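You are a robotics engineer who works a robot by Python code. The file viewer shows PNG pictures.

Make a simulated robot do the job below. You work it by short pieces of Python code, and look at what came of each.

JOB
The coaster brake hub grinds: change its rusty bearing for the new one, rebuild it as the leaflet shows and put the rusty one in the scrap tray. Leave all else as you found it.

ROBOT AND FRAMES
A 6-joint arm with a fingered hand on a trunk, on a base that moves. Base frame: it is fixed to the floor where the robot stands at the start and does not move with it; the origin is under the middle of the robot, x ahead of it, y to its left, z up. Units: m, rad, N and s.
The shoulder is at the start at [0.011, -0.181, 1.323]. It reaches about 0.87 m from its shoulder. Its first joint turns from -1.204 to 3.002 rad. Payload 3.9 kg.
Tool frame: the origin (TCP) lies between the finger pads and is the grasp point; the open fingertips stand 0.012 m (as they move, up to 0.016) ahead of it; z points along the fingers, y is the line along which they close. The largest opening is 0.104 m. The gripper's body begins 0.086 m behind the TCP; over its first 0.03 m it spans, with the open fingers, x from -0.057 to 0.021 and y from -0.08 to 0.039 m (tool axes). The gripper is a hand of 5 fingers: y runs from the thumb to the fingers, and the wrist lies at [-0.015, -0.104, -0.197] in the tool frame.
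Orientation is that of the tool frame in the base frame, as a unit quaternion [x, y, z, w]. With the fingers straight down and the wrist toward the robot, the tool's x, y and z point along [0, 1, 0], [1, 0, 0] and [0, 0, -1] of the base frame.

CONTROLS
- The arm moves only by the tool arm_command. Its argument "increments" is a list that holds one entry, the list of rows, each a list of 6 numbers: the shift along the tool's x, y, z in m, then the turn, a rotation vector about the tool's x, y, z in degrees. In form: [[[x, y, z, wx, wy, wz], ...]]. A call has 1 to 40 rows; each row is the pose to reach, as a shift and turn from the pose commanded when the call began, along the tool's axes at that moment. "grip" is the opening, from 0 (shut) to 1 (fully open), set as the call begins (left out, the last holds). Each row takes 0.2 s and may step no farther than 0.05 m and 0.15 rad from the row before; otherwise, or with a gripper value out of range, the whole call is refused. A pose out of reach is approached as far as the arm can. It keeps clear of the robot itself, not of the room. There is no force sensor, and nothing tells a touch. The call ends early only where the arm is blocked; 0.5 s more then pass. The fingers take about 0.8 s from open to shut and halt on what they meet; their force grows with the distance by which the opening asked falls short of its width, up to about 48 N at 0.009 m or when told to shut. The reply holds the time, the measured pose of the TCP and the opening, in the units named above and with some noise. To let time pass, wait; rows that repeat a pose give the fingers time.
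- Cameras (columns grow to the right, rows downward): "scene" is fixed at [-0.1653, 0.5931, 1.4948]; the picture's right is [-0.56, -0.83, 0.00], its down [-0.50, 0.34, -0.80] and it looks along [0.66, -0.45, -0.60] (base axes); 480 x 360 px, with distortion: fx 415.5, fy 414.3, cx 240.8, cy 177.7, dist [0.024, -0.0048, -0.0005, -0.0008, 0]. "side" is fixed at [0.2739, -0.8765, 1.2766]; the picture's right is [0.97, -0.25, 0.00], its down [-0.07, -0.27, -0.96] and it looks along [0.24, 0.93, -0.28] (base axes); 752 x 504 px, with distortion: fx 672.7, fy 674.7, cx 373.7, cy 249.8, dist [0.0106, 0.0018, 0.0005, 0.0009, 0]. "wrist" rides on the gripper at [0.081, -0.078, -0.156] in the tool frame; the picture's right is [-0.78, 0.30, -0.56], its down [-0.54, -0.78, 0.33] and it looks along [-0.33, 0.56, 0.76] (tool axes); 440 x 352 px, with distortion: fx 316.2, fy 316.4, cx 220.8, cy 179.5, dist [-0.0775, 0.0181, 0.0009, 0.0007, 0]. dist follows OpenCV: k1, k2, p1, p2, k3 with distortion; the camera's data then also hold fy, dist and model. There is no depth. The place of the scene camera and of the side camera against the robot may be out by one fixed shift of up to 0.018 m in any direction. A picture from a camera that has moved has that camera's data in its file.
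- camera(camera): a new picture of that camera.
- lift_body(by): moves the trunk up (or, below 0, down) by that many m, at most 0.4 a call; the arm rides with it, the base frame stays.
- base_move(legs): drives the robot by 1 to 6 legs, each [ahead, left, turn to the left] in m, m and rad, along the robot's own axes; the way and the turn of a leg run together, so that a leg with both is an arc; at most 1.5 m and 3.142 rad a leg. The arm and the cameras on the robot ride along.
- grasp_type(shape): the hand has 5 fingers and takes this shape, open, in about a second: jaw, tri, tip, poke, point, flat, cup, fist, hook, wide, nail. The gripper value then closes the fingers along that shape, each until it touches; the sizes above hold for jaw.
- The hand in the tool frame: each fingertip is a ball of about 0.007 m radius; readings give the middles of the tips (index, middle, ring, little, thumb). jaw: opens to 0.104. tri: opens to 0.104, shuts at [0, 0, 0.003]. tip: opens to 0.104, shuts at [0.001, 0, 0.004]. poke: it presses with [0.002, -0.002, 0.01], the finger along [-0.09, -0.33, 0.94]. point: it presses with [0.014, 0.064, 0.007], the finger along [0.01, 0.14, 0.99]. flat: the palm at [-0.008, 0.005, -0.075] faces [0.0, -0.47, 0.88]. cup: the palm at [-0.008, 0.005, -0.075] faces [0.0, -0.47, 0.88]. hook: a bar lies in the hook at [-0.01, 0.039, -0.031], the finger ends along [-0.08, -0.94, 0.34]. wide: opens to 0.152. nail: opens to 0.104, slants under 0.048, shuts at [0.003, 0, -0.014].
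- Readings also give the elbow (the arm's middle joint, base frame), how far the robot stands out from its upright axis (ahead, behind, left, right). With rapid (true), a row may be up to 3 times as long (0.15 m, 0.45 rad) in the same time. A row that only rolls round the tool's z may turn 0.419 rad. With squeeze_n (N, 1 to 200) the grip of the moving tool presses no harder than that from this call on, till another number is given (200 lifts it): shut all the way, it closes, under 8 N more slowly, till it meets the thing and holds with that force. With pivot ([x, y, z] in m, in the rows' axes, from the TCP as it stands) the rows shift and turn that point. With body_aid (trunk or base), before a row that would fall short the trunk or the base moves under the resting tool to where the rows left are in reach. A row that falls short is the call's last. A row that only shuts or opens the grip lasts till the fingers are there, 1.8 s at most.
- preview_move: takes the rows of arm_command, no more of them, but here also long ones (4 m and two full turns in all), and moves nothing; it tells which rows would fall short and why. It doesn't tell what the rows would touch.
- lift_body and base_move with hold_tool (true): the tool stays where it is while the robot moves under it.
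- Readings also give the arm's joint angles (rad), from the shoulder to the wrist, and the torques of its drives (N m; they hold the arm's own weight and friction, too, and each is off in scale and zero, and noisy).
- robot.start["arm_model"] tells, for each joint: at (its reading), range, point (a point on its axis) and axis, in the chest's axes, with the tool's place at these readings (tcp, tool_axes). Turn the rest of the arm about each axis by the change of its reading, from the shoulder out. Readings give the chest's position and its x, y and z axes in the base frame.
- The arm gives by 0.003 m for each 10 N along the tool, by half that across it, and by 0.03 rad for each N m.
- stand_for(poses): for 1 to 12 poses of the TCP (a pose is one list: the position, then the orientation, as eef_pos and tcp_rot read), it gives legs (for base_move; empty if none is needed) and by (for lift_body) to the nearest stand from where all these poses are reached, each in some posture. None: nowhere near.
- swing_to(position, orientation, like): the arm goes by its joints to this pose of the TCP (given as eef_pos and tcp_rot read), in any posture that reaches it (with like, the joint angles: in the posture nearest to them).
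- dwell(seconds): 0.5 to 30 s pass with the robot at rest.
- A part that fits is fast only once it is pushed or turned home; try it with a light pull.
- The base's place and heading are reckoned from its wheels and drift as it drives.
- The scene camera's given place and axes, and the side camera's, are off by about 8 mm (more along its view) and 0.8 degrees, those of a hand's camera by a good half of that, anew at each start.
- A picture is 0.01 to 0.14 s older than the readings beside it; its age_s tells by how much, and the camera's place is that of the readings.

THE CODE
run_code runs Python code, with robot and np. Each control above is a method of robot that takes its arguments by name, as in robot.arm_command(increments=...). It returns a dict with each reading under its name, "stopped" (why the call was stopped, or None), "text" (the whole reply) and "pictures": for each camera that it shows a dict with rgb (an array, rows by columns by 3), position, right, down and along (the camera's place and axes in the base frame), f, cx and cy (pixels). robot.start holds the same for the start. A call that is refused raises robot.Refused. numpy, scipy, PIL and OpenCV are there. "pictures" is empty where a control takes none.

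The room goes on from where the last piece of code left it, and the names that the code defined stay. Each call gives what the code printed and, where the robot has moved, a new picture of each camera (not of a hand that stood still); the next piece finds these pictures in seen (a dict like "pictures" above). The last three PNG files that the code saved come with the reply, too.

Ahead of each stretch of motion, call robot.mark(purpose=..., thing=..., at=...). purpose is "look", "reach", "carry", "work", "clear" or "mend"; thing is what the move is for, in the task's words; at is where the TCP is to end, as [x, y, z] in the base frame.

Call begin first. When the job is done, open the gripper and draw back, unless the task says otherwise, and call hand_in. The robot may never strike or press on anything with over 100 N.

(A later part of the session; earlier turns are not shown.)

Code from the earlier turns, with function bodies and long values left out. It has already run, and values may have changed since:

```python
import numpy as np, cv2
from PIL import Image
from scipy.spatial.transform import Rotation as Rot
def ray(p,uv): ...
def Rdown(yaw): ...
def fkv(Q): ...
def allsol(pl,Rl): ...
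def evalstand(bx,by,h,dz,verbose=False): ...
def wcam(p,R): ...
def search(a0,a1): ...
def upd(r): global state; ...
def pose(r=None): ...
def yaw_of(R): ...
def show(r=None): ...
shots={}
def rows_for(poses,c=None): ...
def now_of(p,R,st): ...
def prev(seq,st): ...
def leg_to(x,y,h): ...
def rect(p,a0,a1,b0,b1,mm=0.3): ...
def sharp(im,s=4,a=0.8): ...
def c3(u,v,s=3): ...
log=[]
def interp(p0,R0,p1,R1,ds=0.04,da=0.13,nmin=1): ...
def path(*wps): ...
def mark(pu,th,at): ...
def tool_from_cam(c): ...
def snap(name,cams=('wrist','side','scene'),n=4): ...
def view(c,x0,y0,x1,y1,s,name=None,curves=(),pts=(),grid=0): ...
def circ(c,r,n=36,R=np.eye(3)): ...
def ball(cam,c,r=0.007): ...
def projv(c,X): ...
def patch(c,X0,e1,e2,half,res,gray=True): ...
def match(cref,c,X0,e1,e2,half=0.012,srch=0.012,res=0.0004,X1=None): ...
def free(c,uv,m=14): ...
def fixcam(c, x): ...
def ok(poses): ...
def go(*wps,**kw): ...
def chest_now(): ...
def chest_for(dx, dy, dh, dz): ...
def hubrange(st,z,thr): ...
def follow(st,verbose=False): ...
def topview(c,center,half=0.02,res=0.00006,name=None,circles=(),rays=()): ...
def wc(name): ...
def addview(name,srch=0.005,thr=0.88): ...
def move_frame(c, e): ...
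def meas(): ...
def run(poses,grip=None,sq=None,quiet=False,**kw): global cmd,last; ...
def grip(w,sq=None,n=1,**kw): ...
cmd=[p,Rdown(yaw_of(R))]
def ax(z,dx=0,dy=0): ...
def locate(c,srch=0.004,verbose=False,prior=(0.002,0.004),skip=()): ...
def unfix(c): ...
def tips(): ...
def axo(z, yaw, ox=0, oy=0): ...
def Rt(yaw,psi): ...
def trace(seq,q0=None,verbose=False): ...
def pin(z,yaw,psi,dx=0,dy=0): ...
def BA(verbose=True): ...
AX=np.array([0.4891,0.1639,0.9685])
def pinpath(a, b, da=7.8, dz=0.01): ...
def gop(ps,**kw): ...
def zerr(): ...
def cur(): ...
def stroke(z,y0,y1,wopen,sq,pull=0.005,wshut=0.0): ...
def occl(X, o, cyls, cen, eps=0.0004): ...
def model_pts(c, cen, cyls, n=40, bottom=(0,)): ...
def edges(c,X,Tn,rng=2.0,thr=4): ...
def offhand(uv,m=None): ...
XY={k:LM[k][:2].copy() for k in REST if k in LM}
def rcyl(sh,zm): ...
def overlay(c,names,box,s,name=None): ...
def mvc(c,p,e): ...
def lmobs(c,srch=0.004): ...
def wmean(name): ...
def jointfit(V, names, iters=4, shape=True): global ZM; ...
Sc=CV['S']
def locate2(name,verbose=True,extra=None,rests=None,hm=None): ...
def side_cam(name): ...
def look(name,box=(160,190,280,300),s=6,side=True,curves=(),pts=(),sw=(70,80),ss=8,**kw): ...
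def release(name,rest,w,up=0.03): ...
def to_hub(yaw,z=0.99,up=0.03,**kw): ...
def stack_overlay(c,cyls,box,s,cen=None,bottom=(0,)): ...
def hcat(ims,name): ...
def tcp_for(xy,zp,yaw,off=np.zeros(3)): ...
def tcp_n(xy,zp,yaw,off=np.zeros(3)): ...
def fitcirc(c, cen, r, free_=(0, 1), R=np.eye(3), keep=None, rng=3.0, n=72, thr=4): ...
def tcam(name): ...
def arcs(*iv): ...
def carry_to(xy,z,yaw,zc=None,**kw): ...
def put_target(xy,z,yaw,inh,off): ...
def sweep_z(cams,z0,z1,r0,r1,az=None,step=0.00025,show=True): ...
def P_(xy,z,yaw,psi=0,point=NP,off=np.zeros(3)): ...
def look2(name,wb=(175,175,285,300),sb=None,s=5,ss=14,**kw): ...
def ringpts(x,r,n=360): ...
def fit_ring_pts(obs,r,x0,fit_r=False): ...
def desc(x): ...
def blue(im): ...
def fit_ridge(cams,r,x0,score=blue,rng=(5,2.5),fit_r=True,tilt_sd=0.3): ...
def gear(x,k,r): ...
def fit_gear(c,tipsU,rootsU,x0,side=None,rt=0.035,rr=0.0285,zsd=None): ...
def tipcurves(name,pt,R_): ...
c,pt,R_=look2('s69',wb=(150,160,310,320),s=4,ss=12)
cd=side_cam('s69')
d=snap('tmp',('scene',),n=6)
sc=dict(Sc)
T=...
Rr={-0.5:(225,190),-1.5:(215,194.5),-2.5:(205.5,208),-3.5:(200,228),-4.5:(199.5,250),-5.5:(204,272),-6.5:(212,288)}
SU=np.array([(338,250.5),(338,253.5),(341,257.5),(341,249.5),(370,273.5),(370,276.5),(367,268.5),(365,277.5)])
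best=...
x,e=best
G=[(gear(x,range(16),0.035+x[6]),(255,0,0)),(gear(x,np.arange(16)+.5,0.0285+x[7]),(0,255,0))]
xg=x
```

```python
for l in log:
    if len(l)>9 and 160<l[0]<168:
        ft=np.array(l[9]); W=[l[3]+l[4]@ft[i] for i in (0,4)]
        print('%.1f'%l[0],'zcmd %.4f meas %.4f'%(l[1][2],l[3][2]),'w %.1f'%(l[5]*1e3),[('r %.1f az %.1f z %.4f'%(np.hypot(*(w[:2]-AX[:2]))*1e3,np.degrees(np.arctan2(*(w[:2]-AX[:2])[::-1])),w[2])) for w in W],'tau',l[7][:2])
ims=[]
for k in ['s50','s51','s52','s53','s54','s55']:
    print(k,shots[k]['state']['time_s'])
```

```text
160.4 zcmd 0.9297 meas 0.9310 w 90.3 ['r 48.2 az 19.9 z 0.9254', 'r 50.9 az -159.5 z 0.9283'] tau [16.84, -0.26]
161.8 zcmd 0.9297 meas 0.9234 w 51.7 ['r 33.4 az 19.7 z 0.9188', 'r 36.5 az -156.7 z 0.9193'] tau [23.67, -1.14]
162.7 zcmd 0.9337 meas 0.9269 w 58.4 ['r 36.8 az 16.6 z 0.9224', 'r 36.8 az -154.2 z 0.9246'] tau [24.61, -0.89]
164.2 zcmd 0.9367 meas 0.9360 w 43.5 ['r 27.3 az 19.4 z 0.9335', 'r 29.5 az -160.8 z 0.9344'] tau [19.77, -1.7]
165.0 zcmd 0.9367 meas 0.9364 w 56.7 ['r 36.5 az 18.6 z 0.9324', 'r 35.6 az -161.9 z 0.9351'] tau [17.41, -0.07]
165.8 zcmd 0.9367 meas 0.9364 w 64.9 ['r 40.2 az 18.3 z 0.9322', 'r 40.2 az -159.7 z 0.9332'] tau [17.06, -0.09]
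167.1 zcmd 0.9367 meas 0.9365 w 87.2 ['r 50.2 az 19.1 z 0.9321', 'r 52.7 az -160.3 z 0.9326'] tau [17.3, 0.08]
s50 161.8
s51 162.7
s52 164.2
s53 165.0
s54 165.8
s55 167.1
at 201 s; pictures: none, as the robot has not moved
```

```python
mark('mend','sprocket',cmd[0]+[-0.005,0.0015,0.004])
go((cmd[0]+[-0.005,0.0015,0.004],cmd[1],0.003))
c,pt,R_=look2('s70',wb=(150,160,310,320),sb=(325,238,380,295),s=4,ss=12); tips()
```

```text
t202.4 [0.4862 0.1653 0.9386] yaw 64.9 err [0.  0.  0.7] [0.07 0.12 0.21] w64.1 I [ 0.6 38.   4.3] T [  0.2 -39.3   4.4] 
s70 true [0.4866 0.1652 0.9384] yaw 64.98 -cmd [ 0.4 -0.1  0.5] sd [0.22 0.13 0.26] 18 6
tips [[0.6, 38.0, 4.3], [-8.9, -4.3, -48.3], [0.2, -39.3, 4.4]] tau [19.27, 2.24, -0.04, 5.77, -0.19, 0.63, 0.01]
at 202 s; pictures: scene, wrist, side, s70.png
```

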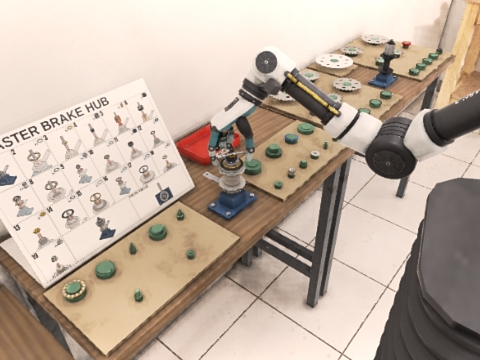

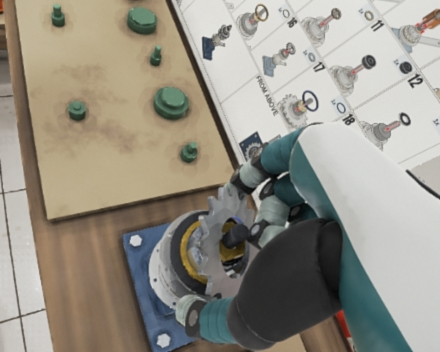

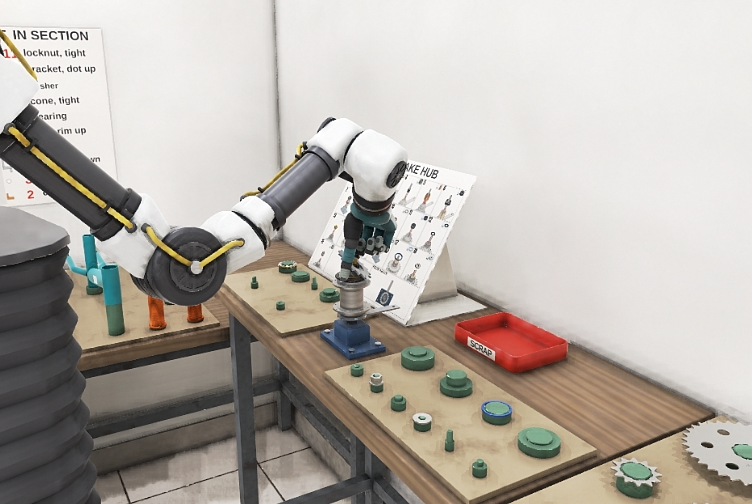

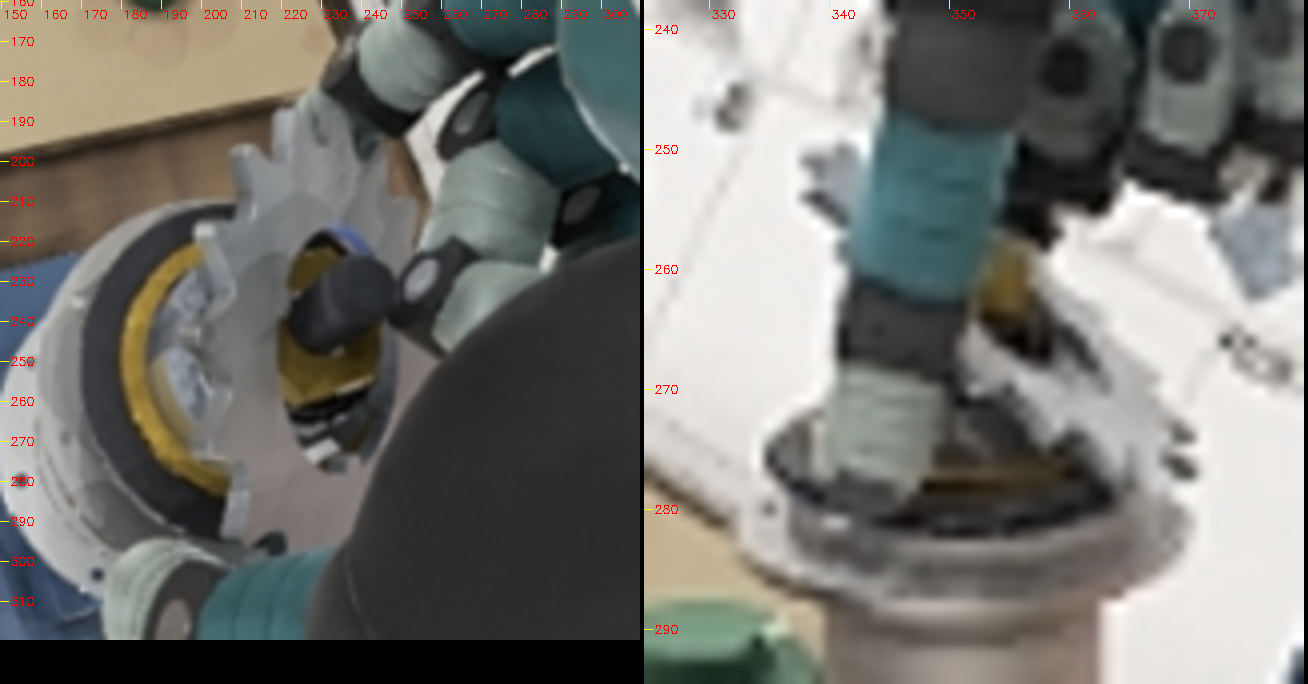

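```python
def Rplane(n,yaw):
    y=np.array([np.cos(np.radians(yaw)),np.sin(np.radians(yaw)),0.]); y[2]=-(y[:2]@n[:2])/n[2]; y/=np.linalg.norm(y)
    return np.c_[np.cross(y,-n),y,-n]
n_=ringpts(xg,1,4)[1]; mid=xg[:3]-0.0013*n_
for yw in (75,65,55):
    Rg=Rplane(n_,yw); p=mid-Rg@np.array([0,0,0.0037])
    ps=path((p+n_*0.035,Rg,0.02,0.14),(p,Rg,0.02))
    print(yw,ok(ps))
for k in range(16):
    q=gear(xg,[k],0.03)[0]; print(k,'az %.1f'%np.degrees(np.arctan2(*(q-xg[:3])[1::-1])),end='; ')
```

```text
75 True
65 True
55 True
0 az 88.0; 1 az 70.5; 2 az 52.6; 3 az 32.1; 4 az 7.1; 5 az -21.7; 6 az -49.5; 7 az -72.7; 8 az -92.0; 9 az -109.5; 10 az -127.4; 11 az -147.9; 12 az -172.9; 13 az 158.3; 14 az 130.5; 15 az 107.3;
at 202 s; pictures: scene, wrist, side
```

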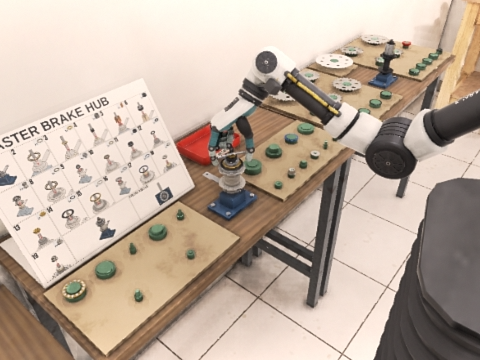

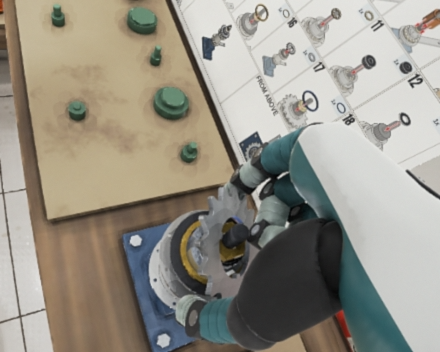

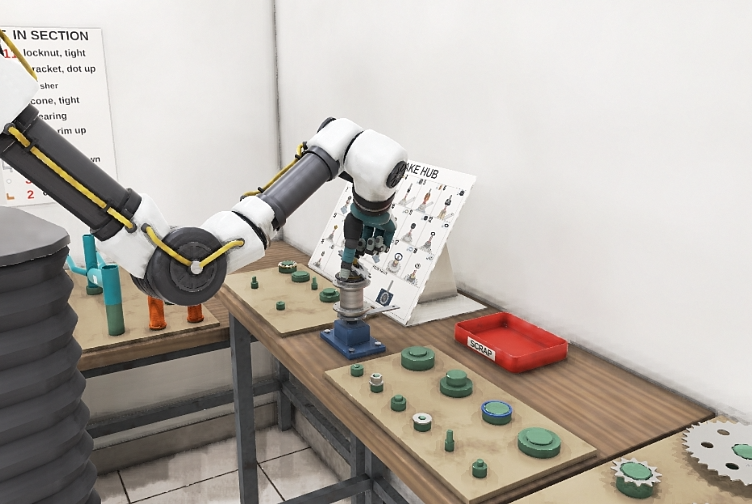

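```python
Rg=Rplane(n_,65); p=mid-Rg@np.array([0,0,0.0037])-np.array([0.0005,0,0.0006])
mark('mend','sprocket',p)
Rm=Rot.from_matrix(np.array([cmd[1],Rg])).mean().as_matrix()
go((p+n_*0.012,Rm,0.01,0.12),(p+n_*0.034,Rg,0.012,0.12),grip=0.085,sq=200)
upd(robot.grasp_type(shape='tri'))
c,pt,R_=look2('s71',wb=(140,180,280,330),sb=(325,238,380,295),s=6,ss=14); tips()
```

```text
t204.1 [0.5174 0.1566 0.9698] yaw 65.0 err [ 0.3  1.  -1.7] [0.14 0.17 0.01] w84.2 I [ 0.5 48.8  3.6] T [ -0.2 -50.6   2.9] 
s71 true [0.5182 0.1562 0.9707] yaw 65.09 -cmd [ 1.1  0.5 -0.8] sd [0.29 0.23 0.33] 20 6
tips [[7.9, 59.4, 2.9], [-10.6, 54.1, 4.7], [0.0, -60.3, 1.8]] tau [23.6, 2.8, -0.16, 5.54, 0.16, 0.27, -0.01]
at 205 s; pictures: scene, wrist, side, s71.png
```

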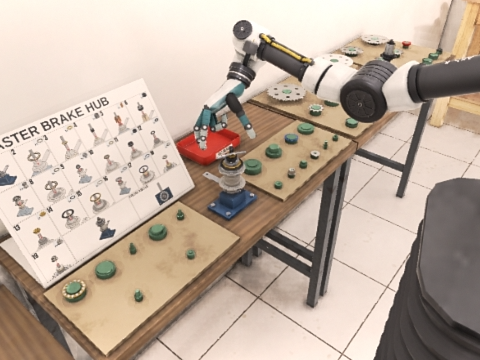

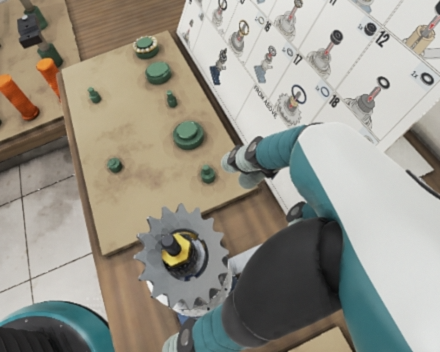

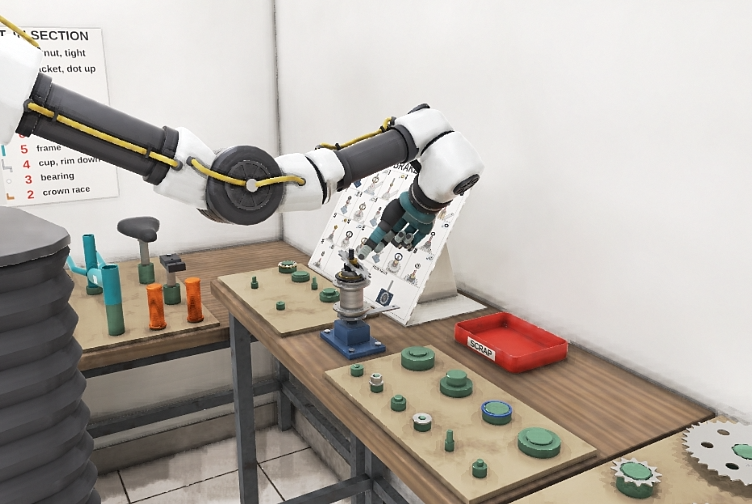

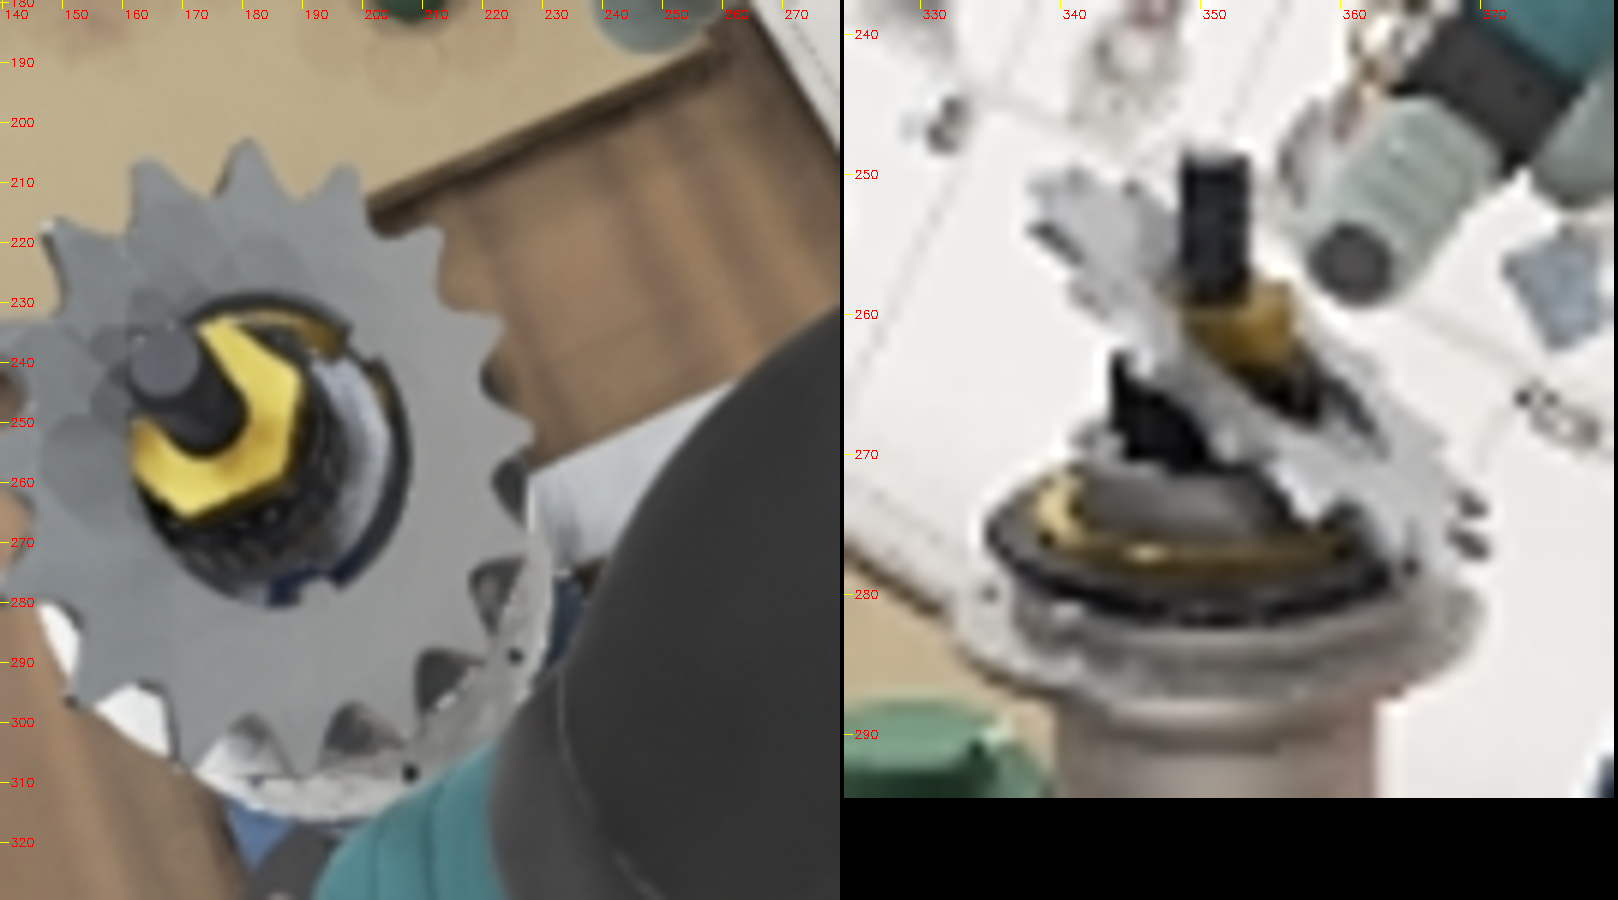

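```python
cd=side_cam('s71')
U=np.array([(180.7,203),(198,207.3),(213,218),(223,233.5),(228.3,252),(162.8,206.3),(148,216),(151.5,295),(169.5,307),(190,308.5)])
def autok(c,x,U,r=0.035,half=0):
    ks=np.arange(16)+half; uv=projv(c,gear(x,ks,r)); return {ks[np.argmin(np.linalg.norm(uv-u,axis=1))]:tuple(u) for u in U}
T=autok(c,xg,U); Rr=autok(c,xg,np.array([(175,213.5),(189.5,213),(202.5,219),(213,230),(219.5,244),(221.5,259),(219,275),(211,288.5),(198,296.5),(181.5,298.5),(165.5,294),(151,281),(160.5,219),(149,231)]),0.0285,0.5)
SU=np.array([(338,250.5),(338,253.5),(341,257.5),(341,249.5),(370,273.5),(370,276.5),(367,268.5),(345,250.5),(358,274.5),(351.5,269)])
x,e=fit_gear(c,T,Rr,xg,(cd,SU)); print(desc(x),np.degrees(x[5]),x[6:],e,'|',desc(xg)); 
G=[(gear(x,range(16),0.035+x[6]),(255,0,0)),(gear(x,np.arange(16)+.5,0.0285+x[7]),(0,255,0)),(gear(x,np.arange(48)/3,0.018),(255,0,255))]
hcat([view(c,130,195,240,320,7,curves=G,grid=10),view(cd,325,238,380,295,14,curves=G,grid=5)],'o.png')
xg=x
for u in [(197.5,238),(189.5,276)]:
    o,v=ray(c,u); n_=ringpts(x,1,4)[1]; q=o+v*((x[:3]-o)@n_)/(v@n_); M=Rot.from_rotvec([x[3],x[4],0]).as_matrix(); l=M.T@(q-x[:3]); print('lug r',np.hypot(*l[:2]),'az',np.degrees(np.arctan2(l[1],l[0])))
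```

```text
centre [0.4948 0.1621 0.9442] tilt 38.0 toward az -17.3 91.37856153793918 [-0.0002  0.0001] 0.7348968936981644 | centre [0.4952 0.1622 0.9442] tilt 39.9 toward az -16.4
lug r 0.014681190764223194 az 45.50599146187803
lug r 0.01479935834246612 az -81.13635955963682
at 205 s; pictures: o.png
```

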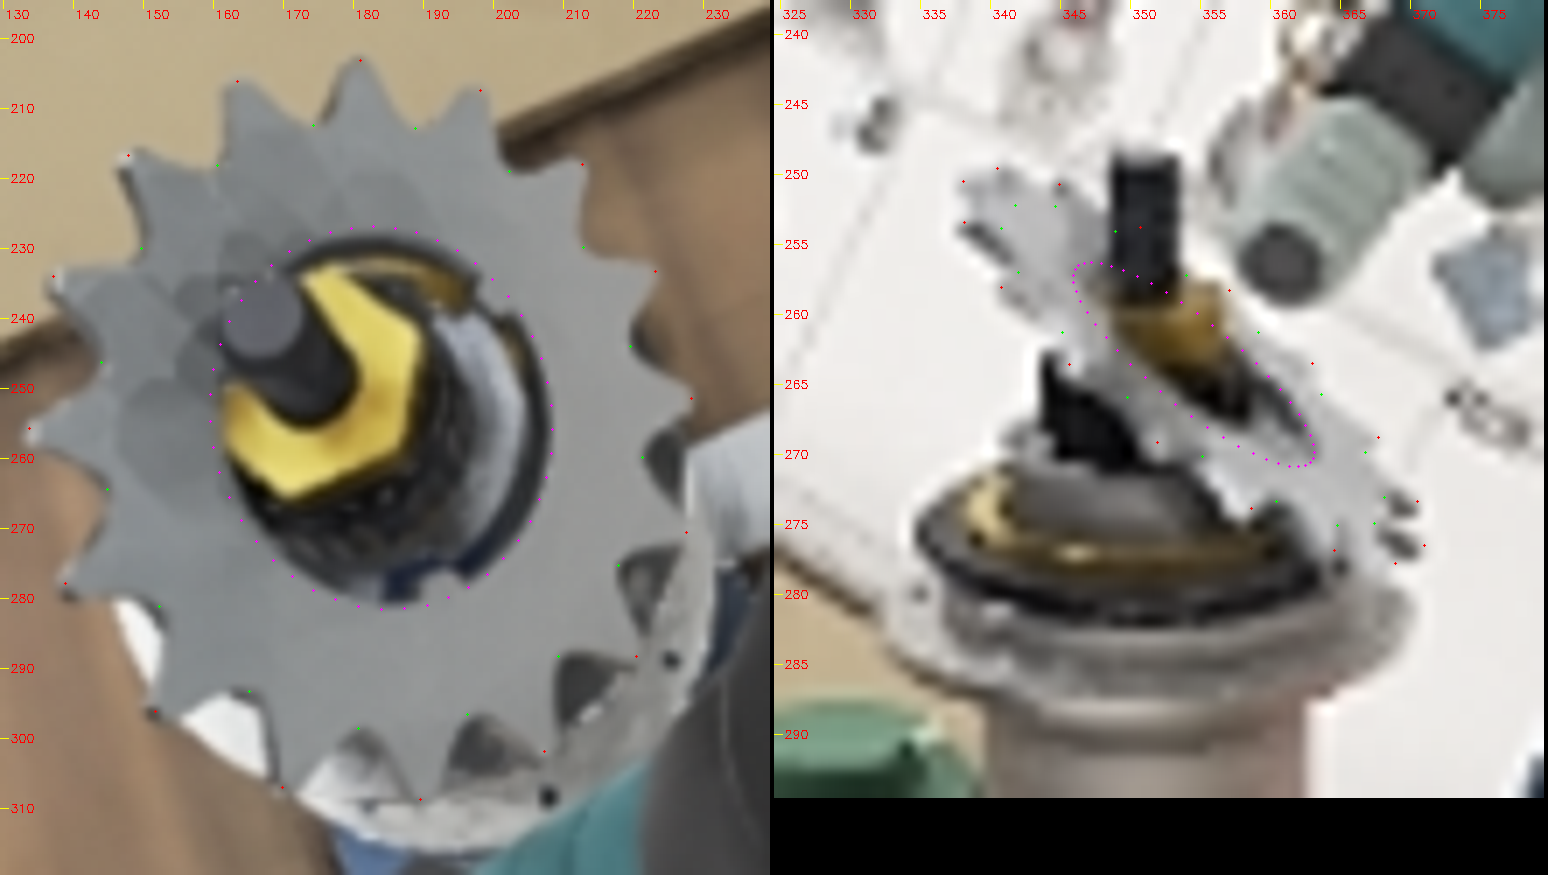

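```python
n_=ringpts(xg,1,4)[1]; mid=xg[:3]-0.0013*n_
off=pt-cmd[0]; Rg=Rplane(n_,65); SPI=np.array([0,0,0.0036]); p=mid-Rg@SPI-off
mark('reach','sprocket',p)
go((p+n_*0.01,Rg,0.012),(p,Rg,0.005),grip=0.076,sq=200)
c,pt,R_=look2('s72',wb=(150,160,310,320),sb=(325,238,380,295),s=4,ss=12); tips()
print('centre in tool',R_.T@(mid-pt))
```

```text
t206.3 [0.4959 0.1607 0.9471] yaw 65.4 err [ 0.9 -0.4  0.3] [0.11 0.31 0.37] w75.6 I [ 7.9 45.1  4.4] T [  0.4 -45.5   3. ] 
s72 true [0.4956 0.1612 0.9464] yaw 65.43 -cmd [ 0.6  0.1 -0.4] sd [0.27 0.22 0.28] 17 6
tips [[7.9, 45.1, 4.4], [-10.0, 45.6, 4.7], [0.4, -45.5, 3.0]] tau [22.03, 3.68, -0.06, 5.74, 0.17, 0.27, -0.03]
centre in tool [-0.0005  0.0007  0.0037]
at 206 s; pictures: scene, wrist, side, s72.png
```

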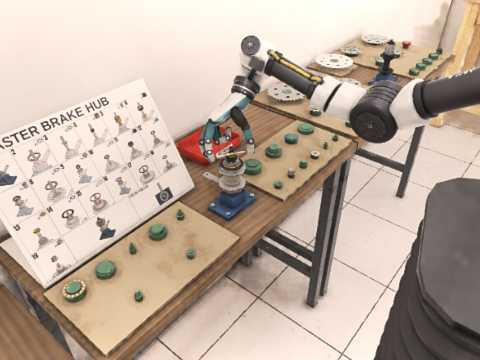

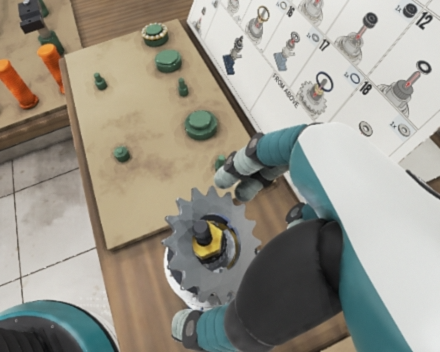

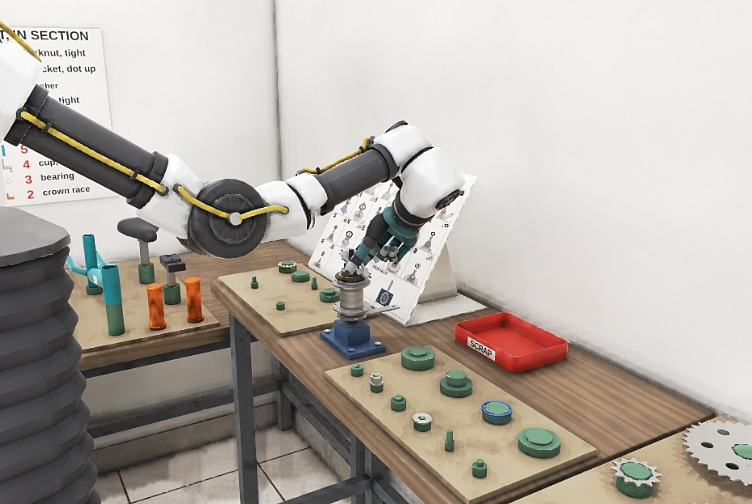

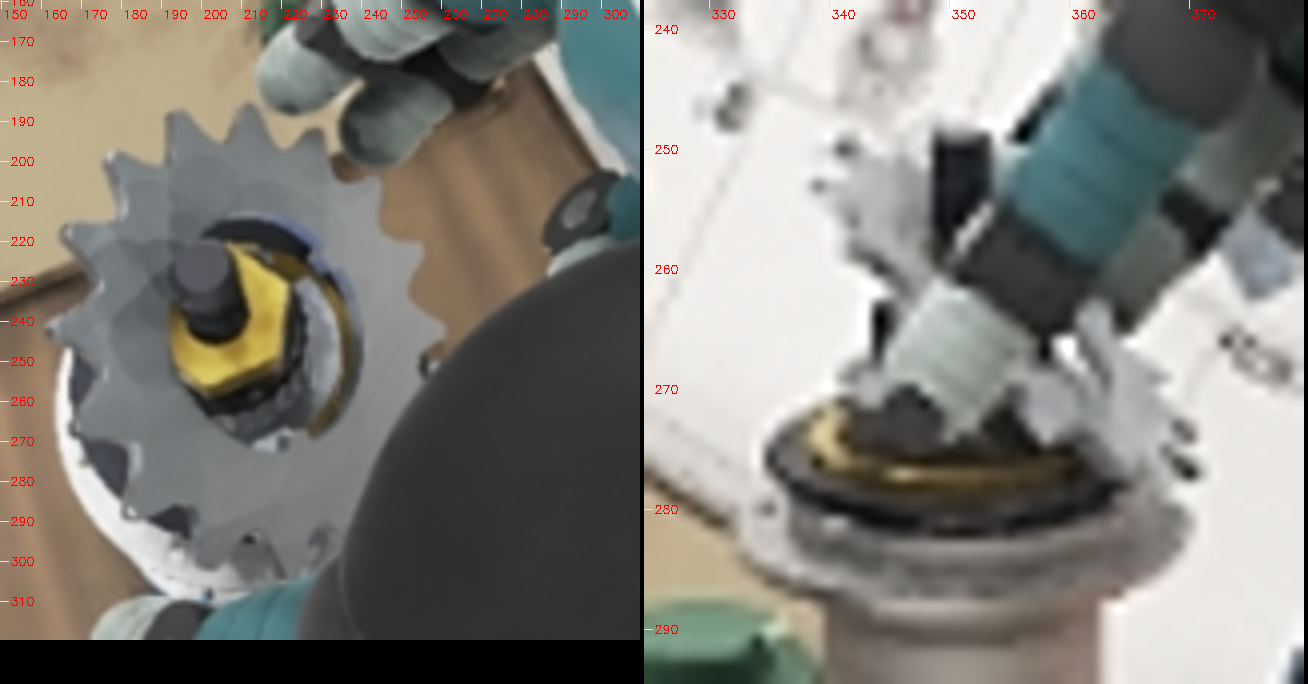

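```python
grip(0.064,200)
c,pt,R_=look2('s73',wb=(150,160,310,320),sb=(325,238,380,295),s=4,ss=12); tips()
G=[(gear(xg,range(16),0.035),(255,0,0)),(gear(xg,np.arange(16)+.5,0.0285),(0,255,0))]
view(c,150,165,275,320,6,'o.png',curves=G,grid=10);
```

```text
t207.5 [0.4961 0.1605 0.9471] yaw 65.4 err [ 1.1 -0.5  0.3] [0.09 0.29 0.37] w61.7 I [ 8.4 39.3  4. ] T [  0.5 -38.8   2.3] 
s73 true [0.4957 0.161  0.9464] yaw 65.43 -cmd [ 0.7 -0.  -0.4] sd [0.27 0.21 0.28] 17 6
tips [[8.4, 39.3, 4.0], [-9.6, 38.5, 3.8], [0.5, -38.8, 2.3]] tau [22.62, 3.47, -0.1, 5.54, 0.17, 0.31, -0.01]
at 207 s; pictures: scene, wrist, side, s73.png, o.png
```

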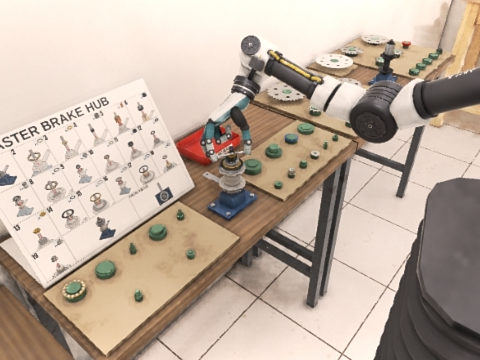

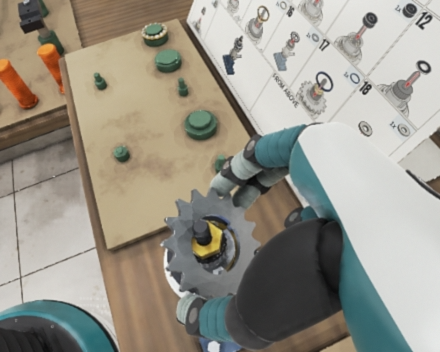

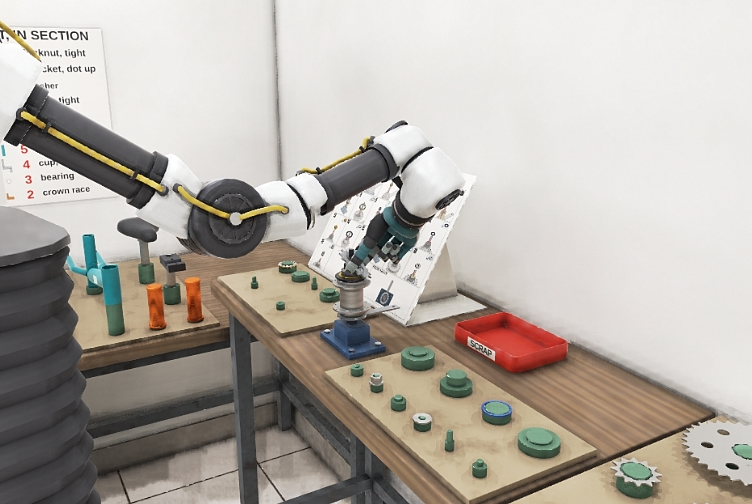

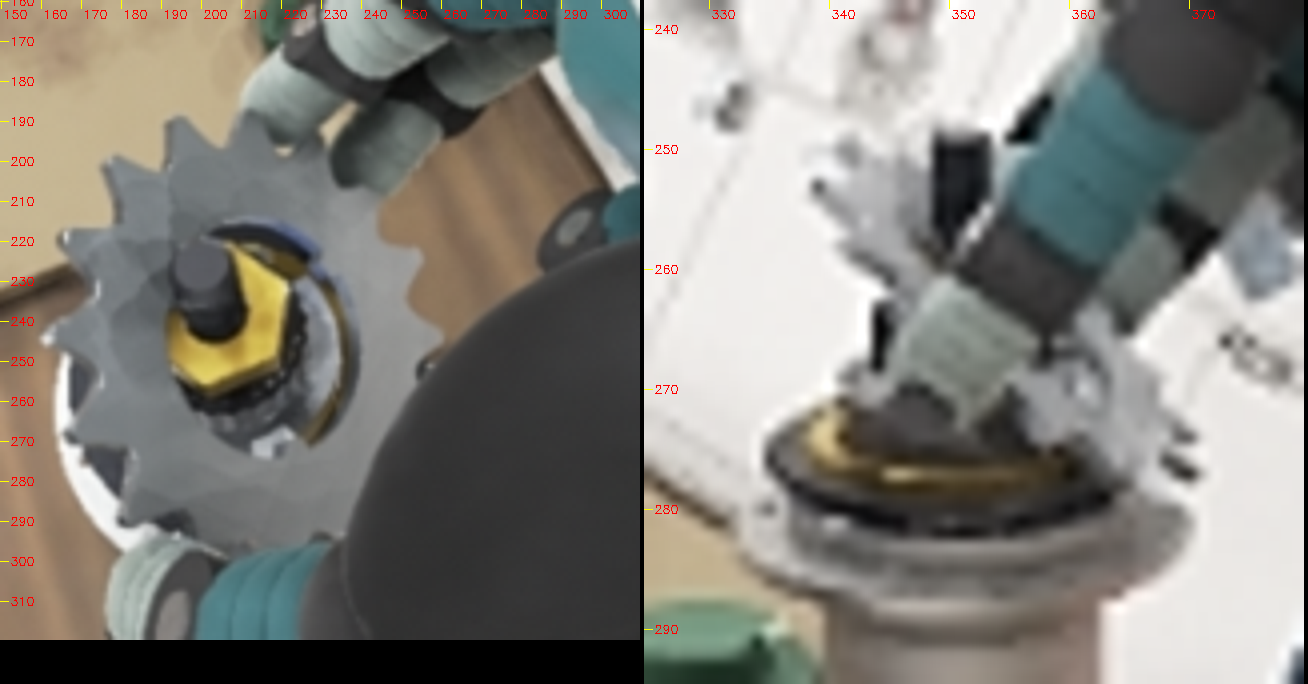

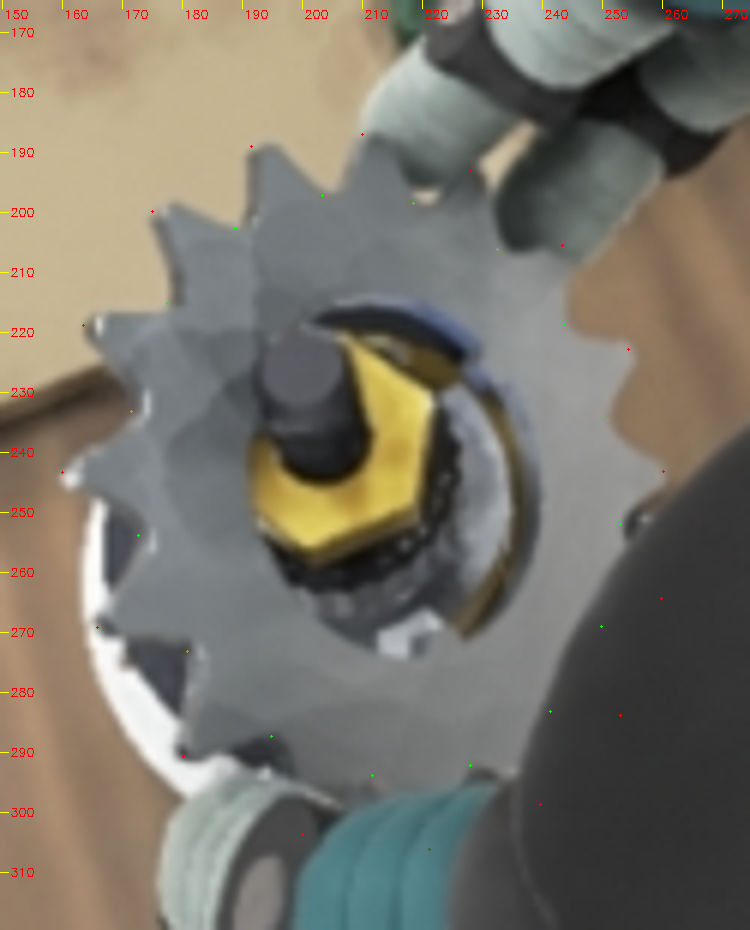

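```python
grip(0.0608,12)
SPI=np.array([-0.0005,0,0.0037]); off=pt-cmd[0]
def Rslerp(A,B,t): return Rot.from_rotvec(Rot.from_matrix(B@A.T).as_rotvec()*t).as_matrix()@A
R0=cmd[1].copy(); R1_=Rdown(63)
mark('carry','sprocket',np.r_[XY['R1'],0.832])
def at_(cen,R): return (np.array(cen)-R@SPI-off,R)
gop([at_((0.4935,0.1627,0.9465),R0),at_((0.4915,0.1633,0.950),Rslerp(R0,R1_,0.15)),at_((0.490,0.1637,0.954),Rslerp(R0,R1_,0.35))])
c,pt,R_=look2('s74',wb=(150,160,310,320),sb=(325,238,380,295),s=4,ss=12); tips()
```

```text
t208.4 [0.4959 0.1605 0.9469] yaw 65.4 err [ 0.9 -0.6  0.1] [0.08 0.3  0.37] w61.6 I [ 8.4 39.3  4. ] T [  0.5 -38.8   2.3] 
t209.6 [0.4911 0.1638 0.9569] yaw 64.2 err [ 0.7  0.3 -1. ] [0.2  0.33 0.34] w62.7 I [ 9.3 37.8  4.1] T [  0.5 -38.8   2.3] 
s74 true [0.4907 0.1641 0.9577] yaw 64.16 -cmd [ 0.3  0.6 -0.3] sd [0.3  0.16 0.25] 19 6
tips [[9.3, 37.8, 4.1], [-9.0, 40.5, 3.9], [0.5, -38.8, 2.3]] tau [21.53, 3.39, -0.04, 5.45, 0.05, 0.51, -0.02]
at 210 s; pictures: scene, wrist, side, s74.png
```

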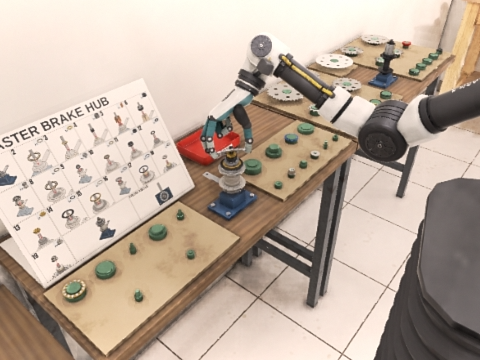

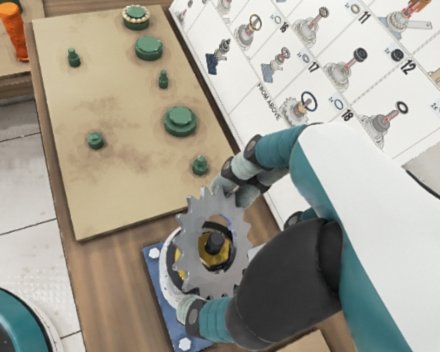

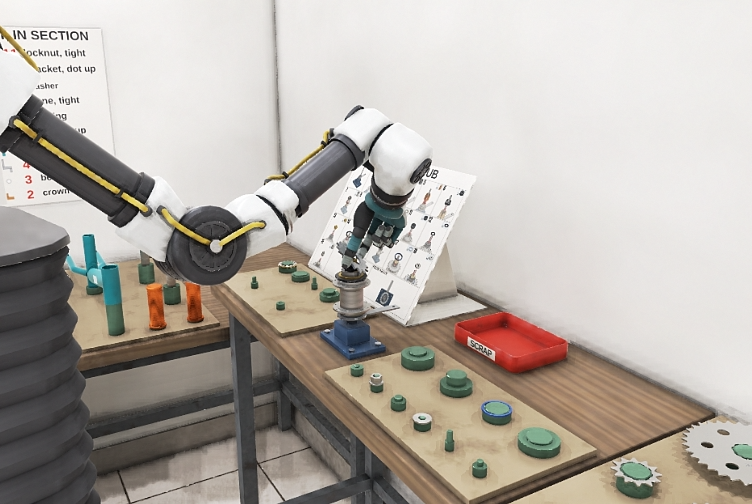

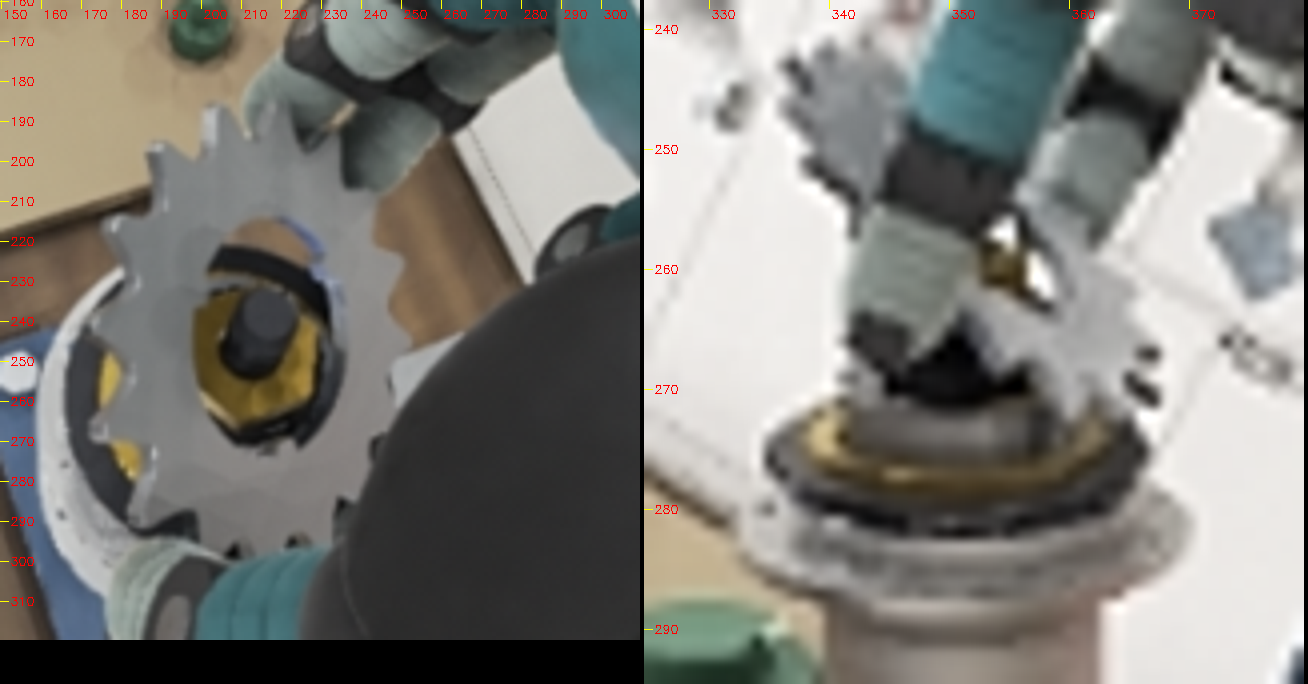

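```python
c,pt,R_=look2('s75',wb=(160,175,265,310),sb=(325,235,380,290),s=7,ss=16)
print(np.abs(shots['s75']['wrist']['rgb'].astype(float)-shots['s74']['wrist']['rgb'])[180:300,165:255].mean())
d=snap('tmp',('scene',),n=6); sc=dict(Sc); sc['rgb']=d['scene']['rgb']; view(sc,205,130,260,180,14,'o2.png',grid=10);
```

```text
s75 true [0.4907 0.1641 0.9577] yaw 64.16 -cmd [ 0.4  0.6 -0.3] sd [0.3  0.16 0.25] 19 6
2.4450617283950615
at 210 s; pictures: s75.png, o2.png
```

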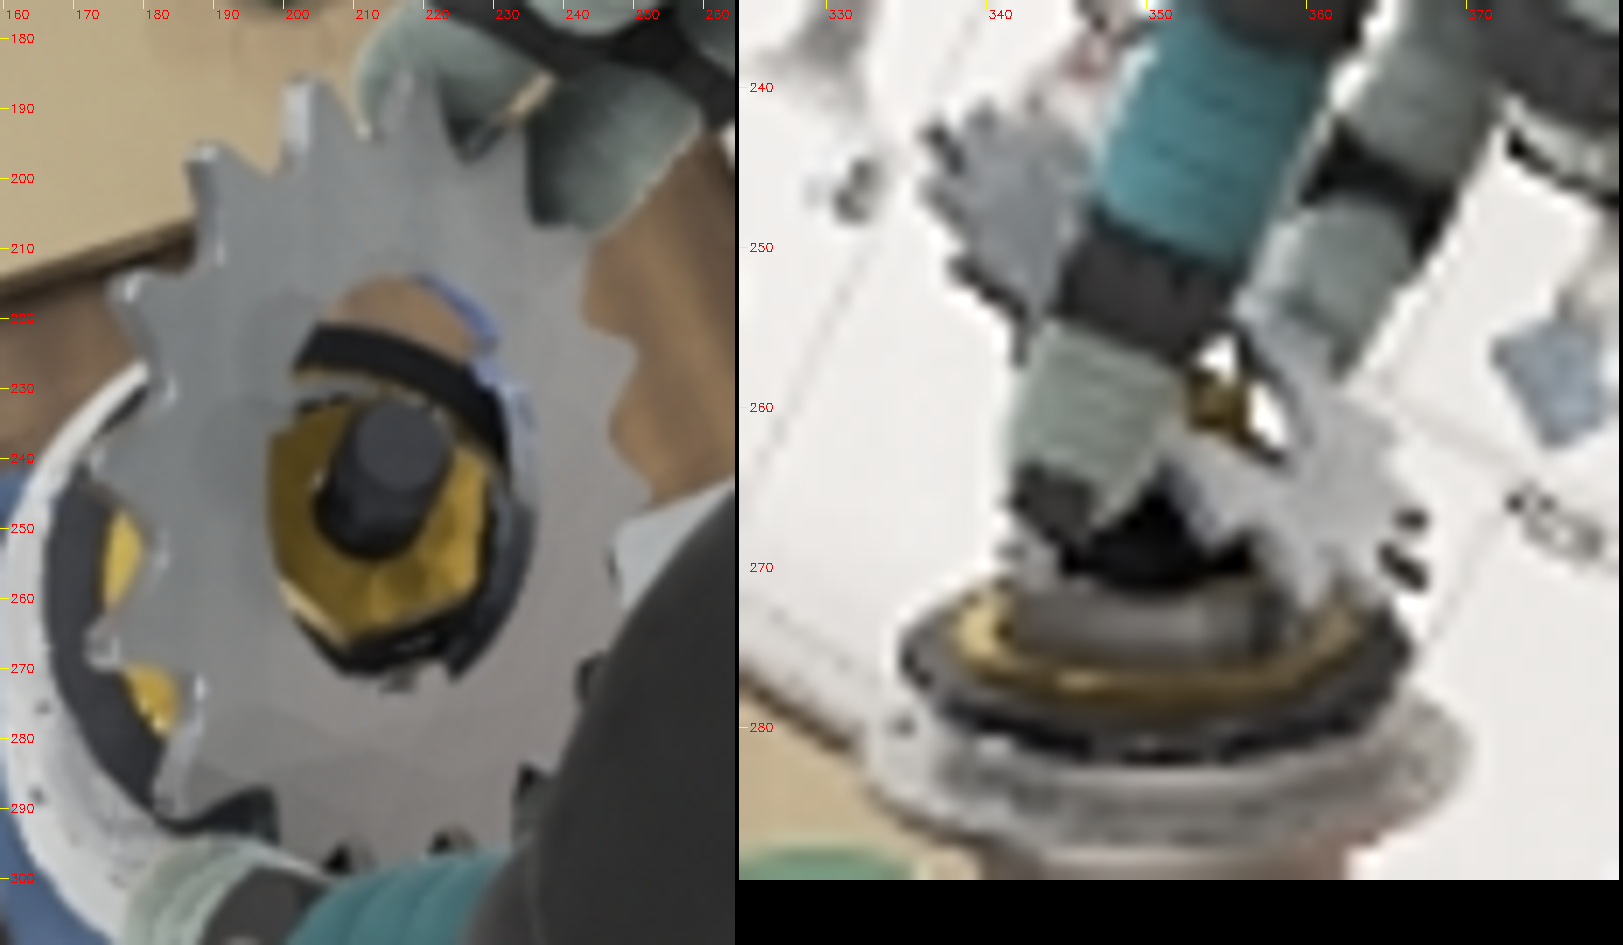

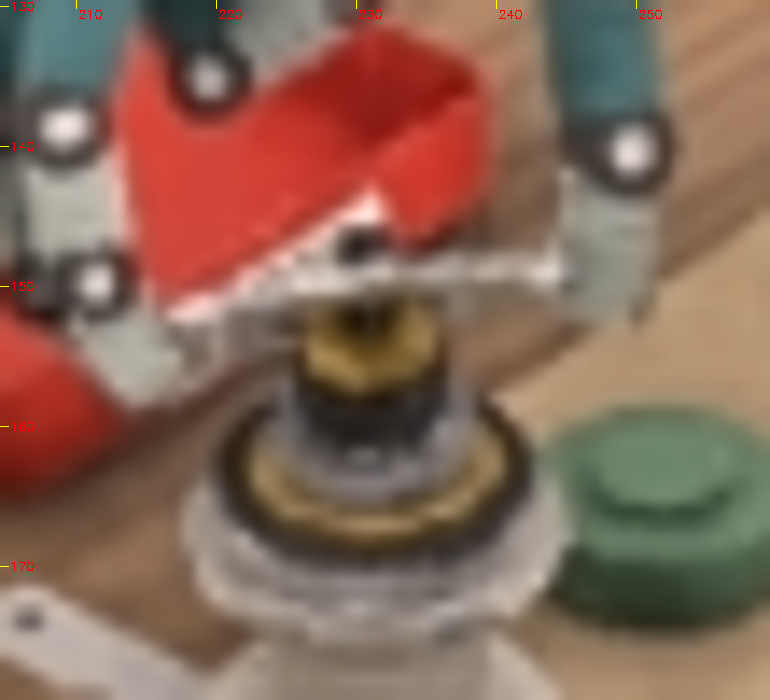

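```python
cd=side_cam('s75')
def gear_from_tool(pt,R_,cen,n,ph):
    nw=R_@(np.array(n)/np.linalg.norm(n)); ax_=np.cross([0,0,1],nw); ang=np.arcsin(np.linalg.norm(ax_)); rv=ax_/np.linalg.norm(ax_)*ang
    return np.r_[pt+R_@np.array(cen),rv[:2],np.radians(ph),0,0]
T={0:(219,185.5),-1:(204,186),-2:(190,197),-3:(179,216),-4:(173.5,241),-5:(175,267),-6:(184,289),1:(233.5,193.5),3:(250.3,225),4:(252,245)}
Rr={-0.5:(213,194.5),-1.5:(200,199.5),-2.5:(191,212),-3.5:(184.5,231),-4.5:(183.5,253),-5.5:(188,273.5),-6.5:(197.5,287.5),0.5:(226,197.5),1.5:(236.5,206.5),2.5:(243.5,220),3.5:(246.5,236.5),4.5:(246.5,253)}
SU=np.array([(336.5,242.5),(339.7,241),(336.3,246),(338,250.5),(343,240.5),(367,266.5),(367,270.5),(360.5,272),(354,268.5),(365.3,261.5)])
x,e=fit_gear(c,T,Rr,gear_from_tool(pt,R_,(0,0,0.001),(-0.35,0,-0.93),91),(cd,SU)); print(desc(x),np.degrees(x[5]),x[6:],e)
G=[(gear(x,range(16),0.035+x[6]),(255,0,0)),(gear(x,np.arange(16)+.5,0.0285+x[7]),(0,255,0)),(gear(x,np.arange(48)/3,0.0173),(255,0,255))]
hcat([view(c,160,175,265,310,6,curves=G,grid=10),view(cd,325,235,380,290,14,curves=G,grid=5)],'o.png')
xg=x
print('centre tool',(R_.T@(x[:3]-pt)*1e3).round(1),'normal tool',R_.T@ringpts(x,1,4)[1])
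for k in np.arange(-8,8,1.0): print(k,(R_.T@(gear(x,[k],0.0325)[0]-pt)*1e3).round(1), gear(x,[k],0.0173)[0].round(4), np.hypot(*(gear(x,[k],0.0173)[0][:2]-AX[:2])).round(4))
```

```text
centre [0.4918 0.1646 0.9559] tilt 42.5 toward az -26.1 89.11367489423343 [-0.0006  0.0001] 0.912212694602039
centre tool [-1.4  1.   1.3] normal tool [-0.3068 -0.0541 -0.9502]
-8.0 [-15.3 -27.7   7.4] [0.4898 0.1481 0.9509] 0.0158
-7.0 [ -3.6 -31.3   3.9] [0.4847 0.1488 0.9553] 0.0157
-6.0 [  8.3 -30.   -0.1] [0.4807 0.1518 0.9598] 0.0147
-5.0 [ 18.8 -23.9  -3.8] [0.4784 0.1569 0.9637] 0.0128
-4.0 [ 26.3 -14.1  -6.8] [0.4782 0.163  0.9665] 0.011
-3.0 [29.5 -1.9 -8.5] [0.48   0.1694 0.9676] 0.0107
-2.0 [28.  10.7 -8.8] [0.4836 0.1751 0.9669] 0.0125
-1.0 [22.1 21.8 -7.5] [0.4884 0.1792 0.9645] 0.0153
0.0 [12.5 29.7 -4.8] [0.4938 0.181  0.9609] 0.0177
1.0 [ 0.9 33.3 -1.3] [0.4988 0.1804 0.9564] 0.0191
2.0 [-11.1  32.    2.6] [0.5028 0.1773 0.9519] 0.0192
3.0 [-21.6  25.9   6.4] [0.5051 0.1723 0.948 ] 0.0181
4.0 [-29.   16.1   9.3] [0.5054 0.1661 0.9453] 0.0164
5.0 [-32.2   4.   11.1] [0.5036 0.1597 0.9442] 0.0151
6.0 [-30.7  -8.6  11.3] [0.5    0.154  0.9449] 0.0147
7.0 [-24.8 -19.8  10. ] [0.4951 0.15   0.9472] 0.0152
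at 210 s; pictures: o.png
```

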